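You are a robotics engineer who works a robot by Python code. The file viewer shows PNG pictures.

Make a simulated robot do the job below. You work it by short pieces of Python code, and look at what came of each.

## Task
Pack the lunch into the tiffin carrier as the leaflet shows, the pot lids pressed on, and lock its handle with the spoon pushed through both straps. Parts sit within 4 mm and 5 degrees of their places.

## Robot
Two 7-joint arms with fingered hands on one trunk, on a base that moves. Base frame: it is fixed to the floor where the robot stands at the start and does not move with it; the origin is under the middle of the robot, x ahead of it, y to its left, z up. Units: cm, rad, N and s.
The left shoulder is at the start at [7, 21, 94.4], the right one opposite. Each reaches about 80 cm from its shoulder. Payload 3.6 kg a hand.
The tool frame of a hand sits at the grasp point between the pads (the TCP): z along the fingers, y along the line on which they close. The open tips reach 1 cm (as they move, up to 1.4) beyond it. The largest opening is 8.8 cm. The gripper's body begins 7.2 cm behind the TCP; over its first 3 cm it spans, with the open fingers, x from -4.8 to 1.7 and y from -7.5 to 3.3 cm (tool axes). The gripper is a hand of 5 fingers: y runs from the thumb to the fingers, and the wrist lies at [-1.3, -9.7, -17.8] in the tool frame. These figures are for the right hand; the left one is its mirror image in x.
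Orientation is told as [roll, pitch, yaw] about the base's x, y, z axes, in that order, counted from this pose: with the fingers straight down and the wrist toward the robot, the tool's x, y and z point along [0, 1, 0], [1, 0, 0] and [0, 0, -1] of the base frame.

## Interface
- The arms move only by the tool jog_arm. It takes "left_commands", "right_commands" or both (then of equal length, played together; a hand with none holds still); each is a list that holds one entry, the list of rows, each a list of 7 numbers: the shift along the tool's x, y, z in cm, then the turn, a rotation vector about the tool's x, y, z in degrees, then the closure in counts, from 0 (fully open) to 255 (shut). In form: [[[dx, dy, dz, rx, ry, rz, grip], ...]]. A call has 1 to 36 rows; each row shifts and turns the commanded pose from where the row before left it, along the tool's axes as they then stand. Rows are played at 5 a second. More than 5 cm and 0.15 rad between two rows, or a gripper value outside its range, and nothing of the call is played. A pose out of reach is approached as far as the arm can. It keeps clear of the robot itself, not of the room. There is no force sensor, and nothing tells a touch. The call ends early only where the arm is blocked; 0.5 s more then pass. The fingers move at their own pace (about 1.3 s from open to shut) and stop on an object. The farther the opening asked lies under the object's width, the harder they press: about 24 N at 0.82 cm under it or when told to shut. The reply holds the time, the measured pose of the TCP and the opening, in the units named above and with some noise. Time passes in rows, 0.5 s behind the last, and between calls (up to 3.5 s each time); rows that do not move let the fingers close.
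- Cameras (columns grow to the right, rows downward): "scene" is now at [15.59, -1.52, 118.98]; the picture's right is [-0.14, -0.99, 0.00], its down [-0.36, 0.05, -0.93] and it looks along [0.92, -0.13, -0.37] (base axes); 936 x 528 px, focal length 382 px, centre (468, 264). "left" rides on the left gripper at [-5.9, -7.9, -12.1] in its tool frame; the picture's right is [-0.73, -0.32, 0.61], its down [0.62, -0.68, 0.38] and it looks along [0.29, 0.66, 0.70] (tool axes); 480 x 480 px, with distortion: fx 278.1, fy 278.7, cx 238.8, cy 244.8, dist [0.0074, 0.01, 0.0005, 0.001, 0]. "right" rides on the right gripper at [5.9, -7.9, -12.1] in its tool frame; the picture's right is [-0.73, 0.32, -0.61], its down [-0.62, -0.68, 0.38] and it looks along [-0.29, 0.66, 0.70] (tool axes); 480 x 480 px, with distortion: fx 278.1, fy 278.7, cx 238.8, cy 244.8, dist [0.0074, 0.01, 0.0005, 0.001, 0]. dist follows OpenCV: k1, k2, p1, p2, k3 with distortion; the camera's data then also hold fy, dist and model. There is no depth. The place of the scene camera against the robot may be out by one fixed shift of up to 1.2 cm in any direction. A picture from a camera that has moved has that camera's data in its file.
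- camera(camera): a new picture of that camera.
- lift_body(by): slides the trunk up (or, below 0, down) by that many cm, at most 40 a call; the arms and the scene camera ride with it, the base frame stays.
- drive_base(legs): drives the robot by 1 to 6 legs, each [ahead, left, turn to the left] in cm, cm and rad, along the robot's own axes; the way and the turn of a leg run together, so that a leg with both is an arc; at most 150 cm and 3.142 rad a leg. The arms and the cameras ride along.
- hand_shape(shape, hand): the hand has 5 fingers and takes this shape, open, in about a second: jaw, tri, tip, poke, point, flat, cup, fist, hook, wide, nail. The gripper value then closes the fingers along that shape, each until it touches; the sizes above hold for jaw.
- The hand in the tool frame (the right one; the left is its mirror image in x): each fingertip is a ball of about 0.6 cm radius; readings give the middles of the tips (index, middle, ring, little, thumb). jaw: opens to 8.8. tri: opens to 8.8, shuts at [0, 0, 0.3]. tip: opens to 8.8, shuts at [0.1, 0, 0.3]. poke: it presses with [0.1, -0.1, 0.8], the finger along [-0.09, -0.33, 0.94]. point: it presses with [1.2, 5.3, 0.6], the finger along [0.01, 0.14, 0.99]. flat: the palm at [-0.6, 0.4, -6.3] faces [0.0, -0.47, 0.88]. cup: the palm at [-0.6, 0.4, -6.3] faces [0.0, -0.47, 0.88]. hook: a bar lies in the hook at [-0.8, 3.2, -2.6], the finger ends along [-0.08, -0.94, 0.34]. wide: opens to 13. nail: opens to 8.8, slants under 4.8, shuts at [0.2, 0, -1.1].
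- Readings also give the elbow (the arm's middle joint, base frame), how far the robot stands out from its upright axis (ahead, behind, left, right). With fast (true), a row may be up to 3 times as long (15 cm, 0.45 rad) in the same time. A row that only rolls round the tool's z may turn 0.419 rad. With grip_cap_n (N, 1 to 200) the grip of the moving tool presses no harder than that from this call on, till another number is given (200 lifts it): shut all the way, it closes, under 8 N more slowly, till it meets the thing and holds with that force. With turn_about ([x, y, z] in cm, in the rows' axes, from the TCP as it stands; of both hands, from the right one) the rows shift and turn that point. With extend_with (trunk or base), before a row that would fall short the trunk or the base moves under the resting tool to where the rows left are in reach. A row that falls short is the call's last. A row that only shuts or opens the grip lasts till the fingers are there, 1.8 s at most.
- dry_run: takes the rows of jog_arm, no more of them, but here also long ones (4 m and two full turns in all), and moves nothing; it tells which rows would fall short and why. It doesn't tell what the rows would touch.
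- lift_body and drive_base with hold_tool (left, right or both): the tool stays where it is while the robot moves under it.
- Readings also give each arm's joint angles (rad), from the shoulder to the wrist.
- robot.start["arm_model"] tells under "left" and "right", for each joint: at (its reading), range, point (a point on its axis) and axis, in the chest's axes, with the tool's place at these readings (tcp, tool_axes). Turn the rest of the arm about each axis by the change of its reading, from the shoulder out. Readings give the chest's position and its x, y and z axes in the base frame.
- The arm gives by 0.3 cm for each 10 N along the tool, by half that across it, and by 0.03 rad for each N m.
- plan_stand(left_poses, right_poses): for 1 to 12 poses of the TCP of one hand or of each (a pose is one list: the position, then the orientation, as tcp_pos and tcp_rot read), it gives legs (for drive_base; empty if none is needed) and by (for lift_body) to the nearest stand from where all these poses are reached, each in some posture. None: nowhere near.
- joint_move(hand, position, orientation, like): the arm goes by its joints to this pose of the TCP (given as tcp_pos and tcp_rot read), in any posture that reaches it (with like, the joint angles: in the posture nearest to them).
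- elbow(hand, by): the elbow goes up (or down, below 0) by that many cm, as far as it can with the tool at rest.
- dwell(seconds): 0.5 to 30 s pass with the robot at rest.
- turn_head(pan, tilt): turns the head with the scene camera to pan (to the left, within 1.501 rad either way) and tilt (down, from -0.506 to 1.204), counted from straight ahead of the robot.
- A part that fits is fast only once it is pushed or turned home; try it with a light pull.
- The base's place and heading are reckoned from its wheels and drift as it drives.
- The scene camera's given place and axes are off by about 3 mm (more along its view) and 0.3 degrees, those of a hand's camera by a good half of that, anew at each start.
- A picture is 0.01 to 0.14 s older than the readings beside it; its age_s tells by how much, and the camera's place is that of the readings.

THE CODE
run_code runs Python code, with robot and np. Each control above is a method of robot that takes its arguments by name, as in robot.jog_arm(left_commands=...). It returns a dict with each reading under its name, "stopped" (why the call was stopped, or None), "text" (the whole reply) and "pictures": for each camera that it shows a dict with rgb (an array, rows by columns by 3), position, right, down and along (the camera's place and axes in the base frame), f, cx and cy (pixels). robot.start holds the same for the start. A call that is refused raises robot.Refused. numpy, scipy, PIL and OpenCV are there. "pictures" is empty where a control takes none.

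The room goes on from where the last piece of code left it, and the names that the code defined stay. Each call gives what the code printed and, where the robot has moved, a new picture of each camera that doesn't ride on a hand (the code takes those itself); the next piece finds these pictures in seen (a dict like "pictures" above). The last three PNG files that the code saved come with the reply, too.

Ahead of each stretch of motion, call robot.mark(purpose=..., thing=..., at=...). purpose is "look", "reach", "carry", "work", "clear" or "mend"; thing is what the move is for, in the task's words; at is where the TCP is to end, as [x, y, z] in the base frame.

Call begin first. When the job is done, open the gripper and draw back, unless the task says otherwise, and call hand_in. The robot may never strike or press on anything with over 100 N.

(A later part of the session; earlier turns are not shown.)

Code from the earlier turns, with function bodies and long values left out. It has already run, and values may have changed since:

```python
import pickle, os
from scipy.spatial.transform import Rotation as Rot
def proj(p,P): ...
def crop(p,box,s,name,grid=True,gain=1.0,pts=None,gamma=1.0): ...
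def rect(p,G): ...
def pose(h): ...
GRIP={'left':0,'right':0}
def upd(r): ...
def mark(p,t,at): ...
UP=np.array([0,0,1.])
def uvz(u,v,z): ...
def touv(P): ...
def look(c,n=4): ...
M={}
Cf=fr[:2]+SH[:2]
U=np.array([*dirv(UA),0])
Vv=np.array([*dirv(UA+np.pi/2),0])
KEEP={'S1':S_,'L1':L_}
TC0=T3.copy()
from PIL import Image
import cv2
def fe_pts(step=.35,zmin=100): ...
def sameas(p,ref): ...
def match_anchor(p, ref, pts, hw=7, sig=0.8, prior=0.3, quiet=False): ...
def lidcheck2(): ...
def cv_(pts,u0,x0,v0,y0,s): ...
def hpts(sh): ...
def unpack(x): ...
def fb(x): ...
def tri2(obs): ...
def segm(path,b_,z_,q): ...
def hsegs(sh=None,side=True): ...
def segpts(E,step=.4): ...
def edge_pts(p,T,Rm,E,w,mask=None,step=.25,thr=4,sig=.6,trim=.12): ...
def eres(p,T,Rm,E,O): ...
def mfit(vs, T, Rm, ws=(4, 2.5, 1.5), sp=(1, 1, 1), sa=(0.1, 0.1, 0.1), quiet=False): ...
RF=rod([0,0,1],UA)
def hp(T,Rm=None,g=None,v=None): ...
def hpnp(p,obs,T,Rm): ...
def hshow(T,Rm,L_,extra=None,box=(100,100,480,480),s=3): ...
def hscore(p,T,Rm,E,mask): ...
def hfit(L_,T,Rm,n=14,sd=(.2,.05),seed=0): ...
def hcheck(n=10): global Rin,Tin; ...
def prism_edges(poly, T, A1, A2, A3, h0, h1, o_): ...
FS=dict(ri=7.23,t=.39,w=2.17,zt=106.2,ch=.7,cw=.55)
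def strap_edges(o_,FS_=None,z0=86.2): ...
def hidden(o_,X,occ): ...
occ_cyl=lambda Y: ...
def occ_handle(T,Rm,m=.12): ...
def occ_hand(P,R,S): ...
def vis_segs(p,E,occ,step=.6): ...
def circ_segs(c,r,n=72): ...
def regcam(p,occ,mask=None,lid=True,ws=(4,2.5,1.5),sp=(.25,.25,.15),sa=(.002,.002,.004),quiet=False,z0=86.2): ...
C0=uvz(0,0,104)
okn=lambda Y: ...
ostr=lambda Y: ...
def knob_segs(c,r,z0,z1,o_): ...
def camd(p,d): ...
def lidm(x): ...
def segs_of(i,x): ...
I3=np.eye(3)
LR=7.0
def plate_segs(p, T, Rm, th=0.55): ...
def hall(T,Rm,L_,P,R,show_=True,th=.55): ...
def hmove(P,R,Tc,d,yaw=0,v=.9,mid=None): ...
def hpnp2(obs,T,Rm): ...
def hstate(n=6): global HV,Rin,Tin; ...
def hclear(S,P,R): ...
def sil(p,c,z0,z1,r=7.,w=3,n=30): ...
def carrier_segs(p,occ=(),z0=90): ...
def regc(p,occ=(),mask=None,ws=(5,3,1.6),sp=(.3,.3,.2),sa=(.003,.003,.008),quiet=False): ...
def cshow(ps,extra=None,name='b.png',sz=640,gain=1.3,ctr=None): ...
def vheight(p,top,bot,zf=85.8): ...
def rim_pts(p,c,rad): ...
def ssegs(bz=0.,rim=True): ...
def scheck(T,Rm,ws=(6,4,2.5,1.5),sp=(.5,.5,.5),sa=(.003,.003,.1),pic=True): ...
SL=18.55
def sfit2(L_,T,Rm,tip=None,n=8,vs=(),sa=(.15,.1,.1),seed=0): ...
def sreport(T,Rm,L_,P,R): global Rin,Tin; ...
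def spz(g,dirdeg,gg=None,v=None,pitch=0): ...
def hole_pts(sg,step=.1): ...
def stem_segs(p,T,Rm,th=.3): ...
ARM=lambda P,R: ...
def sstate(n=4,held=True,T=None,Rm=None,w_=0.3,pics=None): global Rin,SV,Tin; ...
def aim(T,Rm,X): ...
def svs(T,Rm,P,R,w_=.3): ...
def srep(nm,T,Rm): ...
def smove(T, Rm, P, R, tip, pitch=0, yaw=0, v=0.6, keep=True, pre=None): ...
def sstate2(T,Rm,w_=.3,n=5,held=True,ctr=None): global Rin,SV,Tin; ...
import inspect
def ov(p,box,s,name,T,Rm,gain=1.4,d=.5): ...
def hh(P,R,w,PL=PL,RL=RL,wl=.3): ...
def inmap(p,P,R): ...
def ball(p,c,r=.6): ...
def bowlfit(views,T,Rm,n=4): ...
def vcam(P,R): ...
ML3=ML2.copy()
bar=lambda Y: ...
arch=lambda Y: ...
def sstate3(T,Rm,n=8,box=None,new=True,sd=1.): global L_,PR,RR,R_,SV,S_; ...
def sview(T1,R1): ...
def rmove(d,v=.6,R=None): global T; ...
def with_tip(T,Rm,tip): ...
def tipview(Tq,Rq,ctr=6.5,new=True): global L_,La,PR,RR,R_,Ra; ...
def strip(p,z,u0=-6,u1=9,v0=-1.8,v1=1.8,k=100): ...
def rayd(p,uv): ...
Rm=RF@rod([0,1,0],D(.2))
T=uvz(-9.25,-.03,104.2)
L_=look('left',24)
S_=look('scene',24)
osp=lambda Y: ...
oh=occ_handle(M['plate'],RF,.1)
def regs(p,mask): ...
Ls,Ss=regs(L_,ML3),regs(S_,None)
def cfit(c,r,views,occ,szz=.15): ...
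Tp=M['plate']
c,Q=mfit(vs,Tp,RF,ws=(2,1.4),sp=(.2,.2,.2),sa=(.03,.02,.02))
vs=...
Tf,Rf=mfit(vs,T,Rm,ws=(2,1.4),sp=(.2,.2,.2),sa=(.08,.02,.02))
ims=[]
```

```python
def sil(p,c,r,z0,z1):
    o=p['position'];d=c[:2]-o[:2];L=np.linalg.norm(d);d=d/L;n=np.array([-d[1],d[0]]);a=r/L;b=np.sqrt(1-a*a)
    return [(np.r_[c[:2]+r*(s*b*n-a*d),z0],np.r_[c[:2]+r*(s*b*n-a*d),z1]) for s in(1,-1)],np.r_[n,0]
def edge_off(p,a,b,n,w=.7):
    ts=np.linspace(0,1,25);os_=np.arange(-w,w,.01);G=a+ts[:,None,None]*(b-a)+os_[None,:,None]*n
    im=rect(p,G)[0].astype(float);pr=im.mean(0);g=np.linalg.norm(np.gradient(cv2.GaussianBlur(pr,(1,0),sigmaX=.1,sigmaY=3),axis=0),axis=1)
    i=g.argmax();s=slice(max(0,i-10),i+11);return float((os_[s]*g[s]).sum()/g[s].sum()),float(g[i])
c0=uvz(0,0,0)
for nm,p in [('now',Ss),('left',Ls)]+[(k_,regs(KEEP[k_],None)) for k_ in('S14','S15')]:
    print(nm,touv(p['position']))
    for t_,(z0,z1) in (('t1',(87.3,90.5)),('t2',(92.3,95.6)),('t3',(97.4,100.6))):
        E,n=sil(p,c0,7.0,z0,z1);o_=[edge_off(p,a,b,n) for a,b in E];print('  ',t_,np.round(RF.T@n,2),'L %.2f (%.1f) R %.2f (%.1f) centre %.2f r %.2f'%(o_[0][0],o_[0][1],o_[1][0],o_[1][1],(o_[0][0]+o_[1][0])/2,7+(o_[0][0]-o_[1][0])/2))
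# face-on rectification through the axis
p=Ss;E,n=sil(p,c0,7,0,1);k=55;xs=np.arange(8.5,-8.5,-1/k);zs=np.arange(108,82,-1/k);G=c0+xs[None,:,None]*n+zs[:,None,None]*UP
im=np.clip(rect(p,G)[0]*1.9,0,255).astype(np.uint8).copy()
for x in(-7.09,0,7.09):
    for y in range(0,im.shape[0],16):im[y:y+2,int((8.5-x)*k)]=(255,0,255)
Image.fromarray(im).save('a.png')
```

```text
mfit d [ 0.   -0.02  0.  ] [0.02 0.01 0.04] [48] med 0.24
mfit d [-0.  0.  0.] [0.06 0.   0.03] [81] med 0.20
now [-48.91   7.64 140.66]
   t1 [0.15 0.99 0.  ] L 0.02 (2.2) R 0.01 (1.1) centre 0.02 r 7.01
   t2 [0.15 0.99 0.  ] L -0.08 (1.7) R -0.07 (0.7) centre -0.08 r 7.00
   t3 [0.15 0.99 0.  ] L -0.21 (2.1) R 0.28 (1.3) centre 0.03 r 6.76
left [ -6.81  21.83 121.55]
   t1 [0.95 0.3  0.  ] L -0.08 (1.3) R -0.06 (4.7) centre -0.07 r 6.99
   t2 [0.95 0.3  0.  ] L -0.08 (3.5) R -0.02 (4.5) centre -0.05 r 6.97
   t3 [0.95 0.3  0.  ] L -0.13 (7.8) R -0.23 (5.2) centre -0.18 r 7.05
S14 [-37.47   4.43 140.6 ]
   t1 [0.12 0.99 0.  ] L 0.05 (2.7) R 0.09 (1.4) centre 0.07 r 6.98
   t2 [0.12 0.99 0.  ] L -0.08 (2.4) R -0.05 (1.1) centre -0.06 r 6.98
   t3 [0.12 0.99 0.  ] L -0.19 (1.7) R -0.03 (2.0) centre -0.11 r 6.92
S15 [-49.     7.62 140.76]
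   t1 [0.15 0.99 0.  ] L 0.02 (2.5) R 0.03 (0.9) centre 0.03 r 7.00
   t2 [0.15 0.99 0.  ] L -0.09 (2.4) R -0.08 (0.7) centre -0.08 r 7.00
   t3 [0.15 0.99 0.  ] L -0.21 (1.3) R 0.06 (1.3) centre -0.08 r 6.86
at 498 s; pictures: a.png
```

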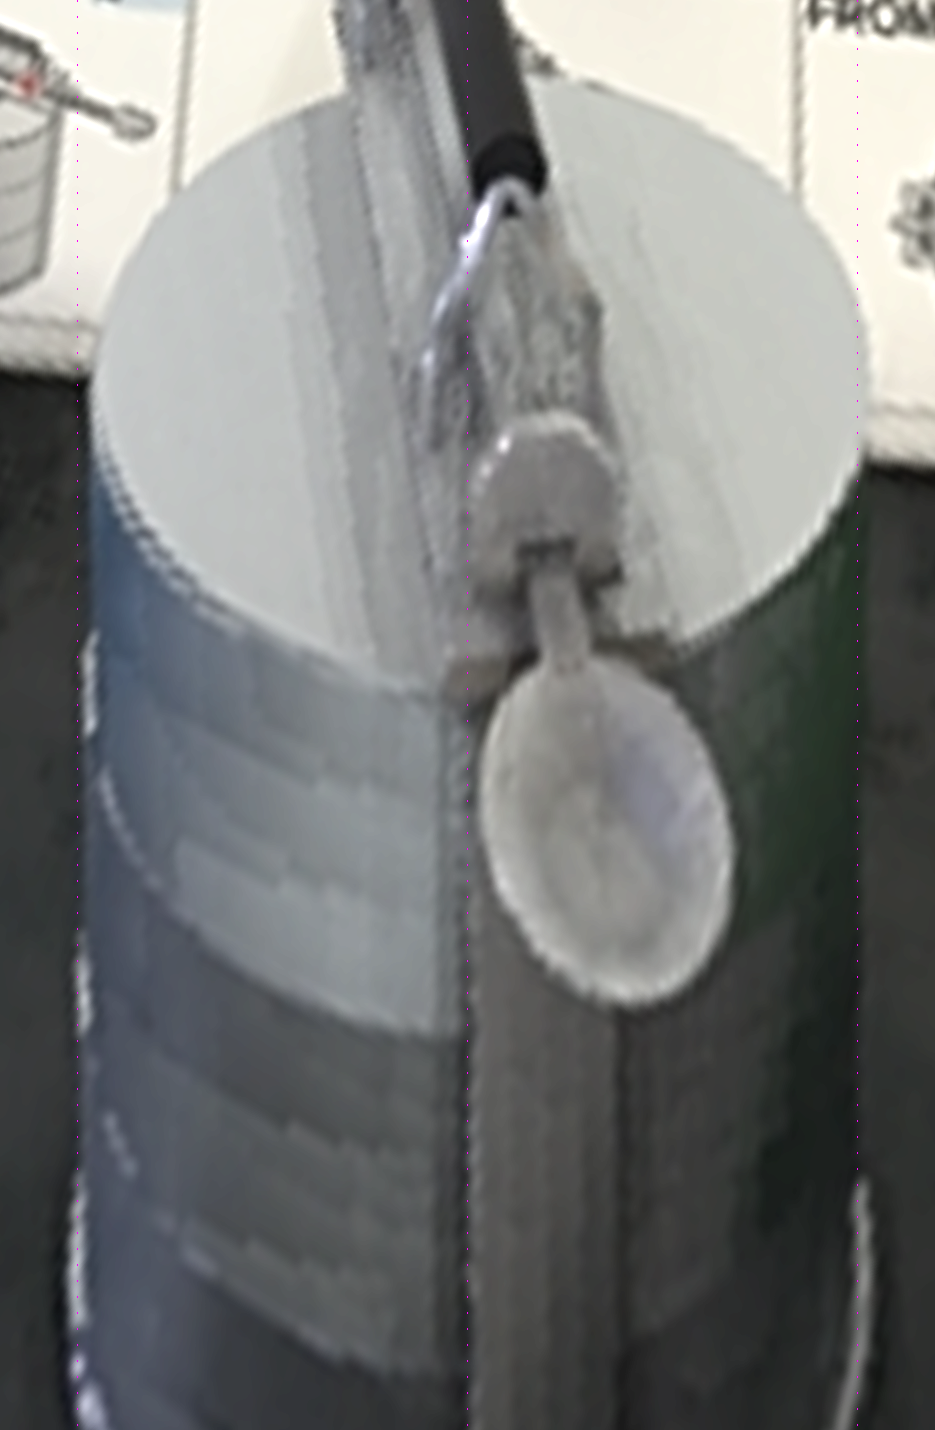

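```python
def regs0(p,mask=None,occ=()):
    E=vis_segs(p,[e for e in strap_edges(p['position'],z0=86.5) if e[2]],[occ_cyl]+list(occ),.8)
    T_,Q=mfit([(p,[(a-C0,b_-C0) for a,b_ in E],mask)],C0,I3,ws=(4,2.5,1.4),sp=(.3,.3,.15),sa=(.002,.002,.006))
    q=dict(p);q['position']=C0+Q.T@(p['position']-T_)
    for a in('right','down','along'):q[a]=Q.T@p[a]
    return q
p=regs0(KEEP['S9']);S9r=p
for t_,(z0,z1) in (('t1',(87.3,90.5)),('t2',(92.3,95.6)),('t3',(97.4,100.6))):
    E,n=sil(p,c0,7.0,z0,z1);o_=[edge_off(p,a,b,n) for a,b in E];print('  ',t_,np.round(RF.T@n,2),'L %.2f (%.1f) R %.2f (%.1f)'%(o_[0][0],o_[0][1],o_[1][0],o_[1][1]))
c,Q=cfit(M['tier3'],6.9,[(p,None)],[ostr],.05);print('tier3 rim then',touv(c))
k=70;xs=np.arange(8.5,-8.5,-1/k);G=np.array([*Cf,0])+xs[None,:,None]*Vv+xs[:,None,None]*U+[0,0,101.56]
im=np.clip(rect(p,G)[0]*1.9,0,255).astype(np.uint8).copy();cv2.circle(im,(int(8.5*k),int(8.5*k)),int(7*k),(255,0,255),1);Image.fromarray(im).save('a.png')
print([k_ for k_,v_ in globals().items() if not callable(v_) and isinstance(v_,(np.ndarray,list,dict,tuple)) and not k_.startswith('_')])
```

```text
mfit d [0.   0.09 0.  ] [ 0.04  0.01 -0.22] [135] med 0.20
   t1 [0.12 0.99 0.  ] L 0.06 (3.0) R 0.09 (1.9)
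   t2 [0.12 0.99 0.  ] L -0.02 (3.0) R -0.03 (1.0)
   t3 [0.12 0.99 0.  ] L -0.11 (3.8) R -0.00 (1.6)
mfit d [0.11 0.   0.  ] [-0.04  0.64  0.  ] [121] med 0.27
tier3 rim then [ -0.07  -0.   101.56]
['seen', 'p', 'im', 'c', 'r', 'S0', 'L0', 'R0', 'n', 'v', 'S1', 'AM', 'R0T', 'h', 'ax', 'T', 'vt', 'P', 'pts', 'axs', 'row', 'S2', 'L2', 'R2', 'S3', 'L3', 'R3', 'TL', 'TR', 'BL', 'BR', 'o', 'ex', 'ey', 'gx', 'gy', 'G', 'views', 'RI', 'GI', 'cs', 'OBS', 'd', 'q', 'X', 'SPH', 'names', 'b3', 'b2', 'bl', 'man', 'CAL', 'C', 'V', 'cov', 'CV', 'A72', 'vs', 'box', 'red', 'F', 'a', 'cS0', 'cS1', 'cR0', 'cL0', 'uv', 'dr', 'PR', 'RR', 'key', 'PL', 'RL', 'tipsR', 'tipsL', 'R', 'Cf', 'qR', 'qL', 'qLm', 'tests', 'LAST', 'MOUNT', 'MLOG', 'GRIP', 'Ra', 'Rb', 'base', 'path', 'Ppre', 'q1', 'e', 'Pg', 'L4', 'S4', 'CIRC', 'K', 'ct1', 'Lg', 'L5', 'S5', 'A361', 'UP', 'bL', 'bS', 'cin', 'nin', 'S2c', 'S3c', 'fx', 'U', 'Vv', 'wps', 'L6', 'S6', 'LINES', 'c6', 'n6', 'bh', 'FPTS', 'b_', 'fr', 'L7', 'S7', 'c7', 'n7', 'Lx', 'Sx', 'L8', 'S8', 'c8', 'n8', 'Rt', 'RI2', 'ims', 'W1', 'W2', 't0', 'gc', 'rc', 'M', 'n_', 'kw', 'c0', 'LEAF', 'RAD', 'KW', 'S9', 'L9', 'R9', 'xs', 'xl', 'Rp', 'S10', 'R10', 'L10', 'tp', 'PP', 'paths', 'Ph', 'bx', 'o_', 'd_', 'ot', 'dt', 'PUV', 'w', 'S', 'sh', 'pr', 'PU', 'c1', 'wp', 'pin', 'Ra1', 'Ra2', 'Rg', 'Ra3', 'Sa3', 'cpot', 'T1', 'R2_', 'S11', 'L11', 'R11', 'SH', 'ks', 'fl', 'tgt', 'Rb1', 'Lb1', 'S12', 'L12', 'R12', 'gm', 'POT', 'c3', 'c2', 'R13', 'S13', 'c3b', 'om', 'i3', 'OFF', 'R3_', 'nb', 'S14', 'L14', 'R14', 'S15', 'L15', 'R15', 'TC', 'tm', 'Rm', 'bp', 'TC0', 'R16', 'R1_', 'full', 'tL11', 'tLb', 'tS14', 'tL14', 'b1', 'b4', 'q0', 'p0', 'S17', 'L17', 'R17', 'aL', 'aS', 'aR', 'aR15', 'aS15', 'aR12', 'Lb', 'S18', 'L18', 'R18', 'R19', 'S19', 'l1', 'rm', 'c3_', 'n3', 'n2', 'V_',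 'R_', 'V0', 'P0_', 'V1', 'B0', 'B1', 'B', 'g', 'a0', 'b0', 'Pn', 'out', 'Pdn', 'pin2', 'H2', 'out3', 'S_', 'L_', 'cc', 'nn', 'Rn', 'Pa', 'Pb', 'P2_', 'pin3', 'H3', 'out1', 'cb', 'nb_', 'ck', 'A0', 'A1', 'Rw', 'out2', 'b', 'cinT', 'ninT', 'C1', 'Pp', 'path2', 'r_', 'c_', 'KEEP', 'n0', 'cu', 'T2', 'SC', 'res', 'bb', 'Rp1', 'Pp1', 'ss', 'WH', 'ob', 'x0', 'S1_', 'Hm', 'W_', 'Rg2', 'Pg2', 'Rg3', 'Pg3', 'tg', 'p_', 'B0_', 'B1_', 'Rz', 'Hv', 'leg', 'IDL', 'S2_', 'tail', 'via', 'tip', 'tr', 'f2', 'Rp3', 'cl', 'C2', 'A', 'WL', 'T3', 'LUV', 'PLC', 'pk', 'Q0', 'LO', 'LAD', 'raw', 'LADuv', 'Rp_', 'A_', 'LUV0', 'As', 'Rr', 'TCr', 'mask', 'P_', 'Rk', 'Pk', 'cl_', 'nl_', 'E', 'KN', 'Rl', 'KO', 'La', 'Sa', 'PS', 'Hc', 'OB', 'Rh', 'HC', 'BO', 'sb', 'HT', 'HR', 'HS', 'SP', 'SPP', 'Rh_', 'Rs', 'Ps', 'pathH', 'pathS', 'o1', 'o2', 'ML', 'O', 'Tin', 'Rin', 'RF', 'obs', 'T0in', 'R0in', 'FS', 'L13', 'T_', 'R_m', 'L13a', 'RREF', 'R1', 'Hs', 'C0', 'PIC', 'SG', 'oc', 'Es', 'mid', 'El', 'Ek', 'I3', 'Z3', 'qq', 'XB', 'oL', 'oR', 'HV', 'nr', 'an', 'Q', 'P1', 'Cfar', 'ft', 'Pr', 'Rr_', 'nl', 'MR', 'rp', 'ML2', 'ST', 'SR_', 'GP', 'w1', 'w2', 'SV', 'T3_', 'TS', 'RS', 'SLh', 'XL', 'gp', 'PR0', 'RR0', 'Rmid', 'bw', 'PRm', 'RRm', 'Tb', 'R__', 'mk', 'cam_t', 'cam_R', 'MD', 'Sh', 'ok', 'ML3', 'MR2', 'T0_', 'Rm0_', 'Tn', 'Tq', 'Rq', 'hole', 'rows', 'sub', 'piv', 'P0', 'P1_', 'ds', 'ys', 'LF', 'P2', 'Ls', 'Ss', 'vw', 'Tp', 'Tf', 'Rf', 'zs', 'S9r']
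at 498 s; pictures: a.png
```

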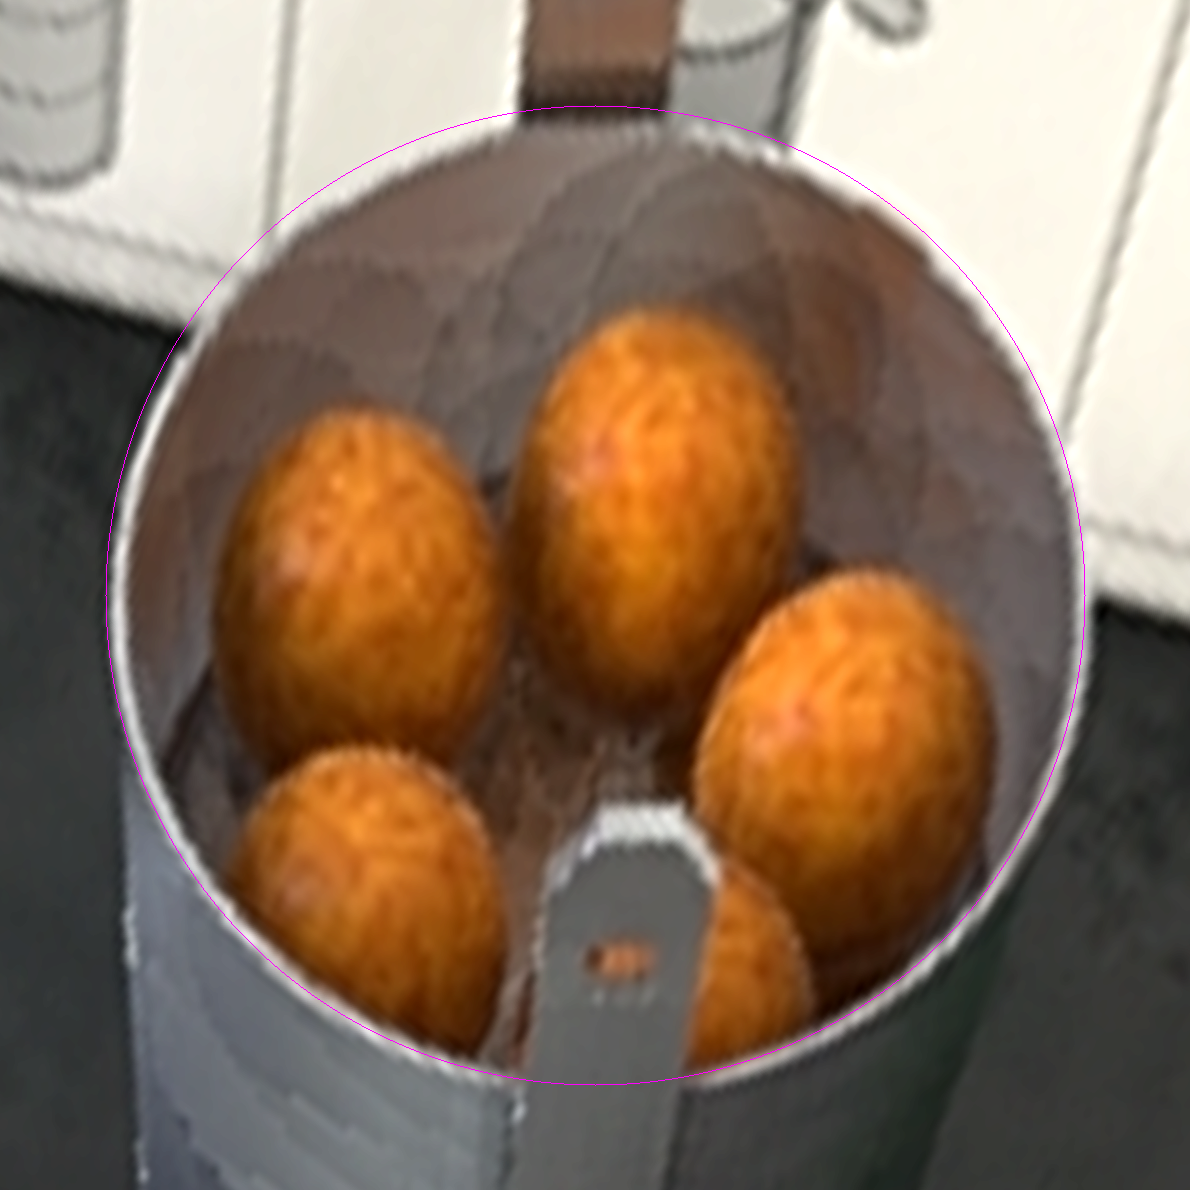

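```python
PL,RL=pose('left');PR,RR=pose('right')
dl=RF@[-4,6,1];dr_=RF@[-2,-6,1.5];n=4
rl=[[*(RL.T@dl/n),0,0,0,int(GRIP['left']*(1-(i+1)/n))] for i in range(n)];rr=[[*(RR.T@dr_/n),0,0,0,int(GRIP['right']*(1-(i+1)/n))] for i in range(n)]
rl=[[float(x) for x in r_[:6]]+[r_[6]] for r_ in rl];rr=[[float(x) for x in r_[:6]]+[r_[6]] for r_ in rr]
t=robot.dry_run(left_commands=[rl],right_commands=[rr])['text'];print(t[:400])
if 'short' not in t:
    mark('clear','tiffin carrier',PL+dl)
    r=upd(robot.jog_arm(left_commands=[rl],right_commands=[rr]));GRIP['left']=GRIP['right']=0;print(r['stopped'],r['left_grip_width'],r['right_grip_width'])
S_=look('scene',12);L_=look('left',8);R_=look('right',8)
crop(S_,(200,70,420,290),5,'a.png',gain=1.6);Image.fromarray(np.clip(np.hstack([L_['rgb'],R_['rgb']])*1.4,0,255).astype(np.uint8)).resize((1728,864)).save('b.png')
Sa=regc(S_,[osp]);vs=[(Sa,[(Rm.T@(a-T),Rm.T@(b_-T)) for a,b_ in vis_segs(Sa,[(T+Rm@a,T+Rm@b_) for a,b_ in stem_segs(Sa,T,Rm)],[ostr,bar,arch],.8)],None)]
srep('spoon',*mfit(vs,Tf,Rf,ws=(2,1.4),sp=(.2,.2,.03),sa=(.05,.005,.02)))
```

```text
every row is in reach
left fingertips at the last pose, as now bent (base frame): [[85.3, 13.3, 116.4], [86.7, 13.5, 116.6], [87.6, 18.0, 119.9], [88.4, 18.4, 120.4], [85.9, 16.5, 114.9]]
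right fingertips at the last pose, as now bent (base frame): [[85.1, -17.0, 109.0], [84.9, -21.7, 113.0], [86.3, -22.3, 113.5], [87.2, -22.6, 114.0], [83.0, -25.0, 108.7]]
None 8.06 8.09
mfit d [-0.13  0.07  0.02] [ 0.07 -0.03  0.04] [352] med 0.27
mfit d [-0.02  0.01  0.  ] [ 0.26 -0.03 -0.19] [131] med 0.19
spoon tip [  9.39  -0.07 104.03] neck [ -9.16  -0.08 104.01] near hole [ -0.08 104.01] far hole [ -0.07 104.03] ang [-1.59 -0.07  0.02]
at 502 s; pictures: scene, a.png, b.png
```

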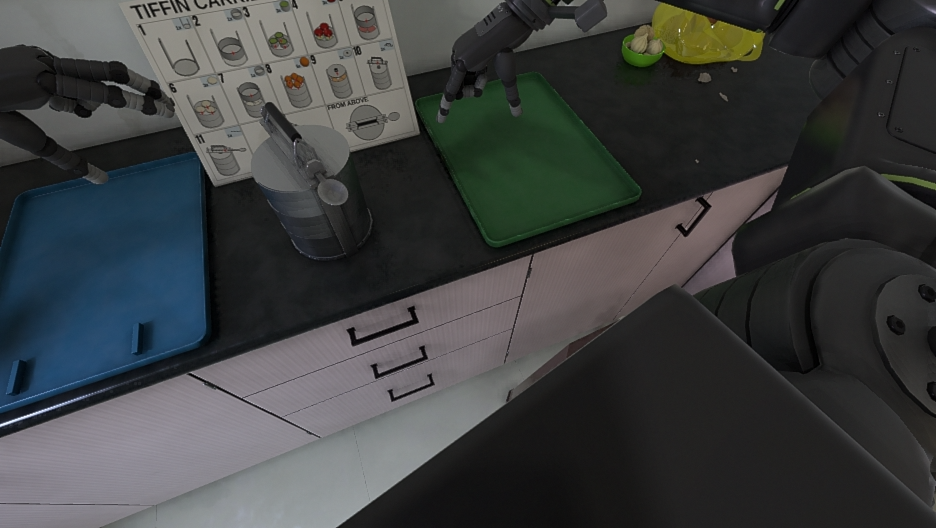

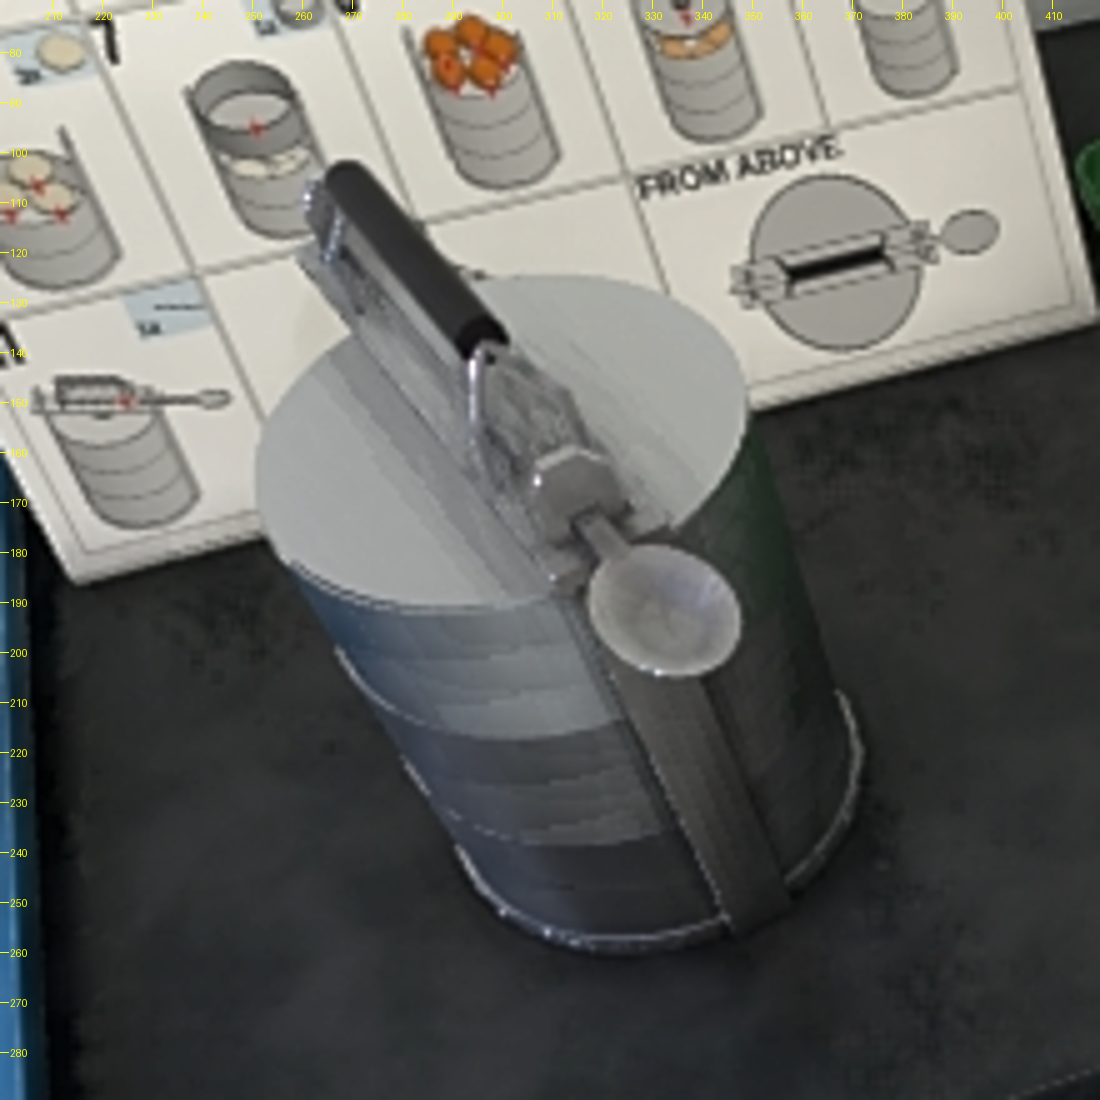

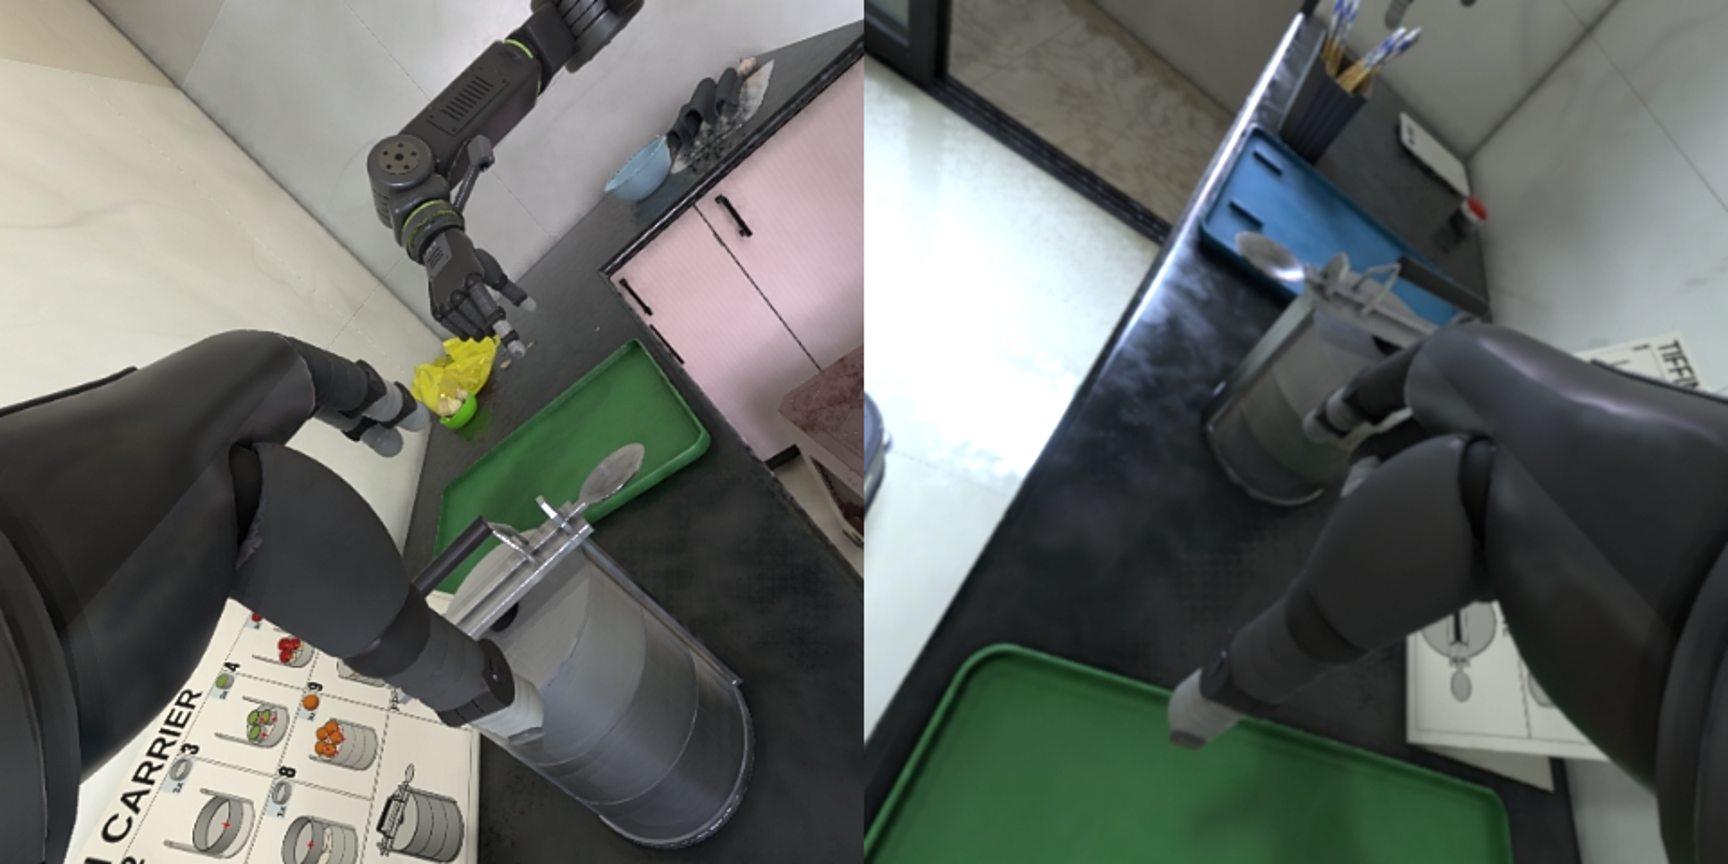

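Request:
hand_in()

```text
Handed in.
```

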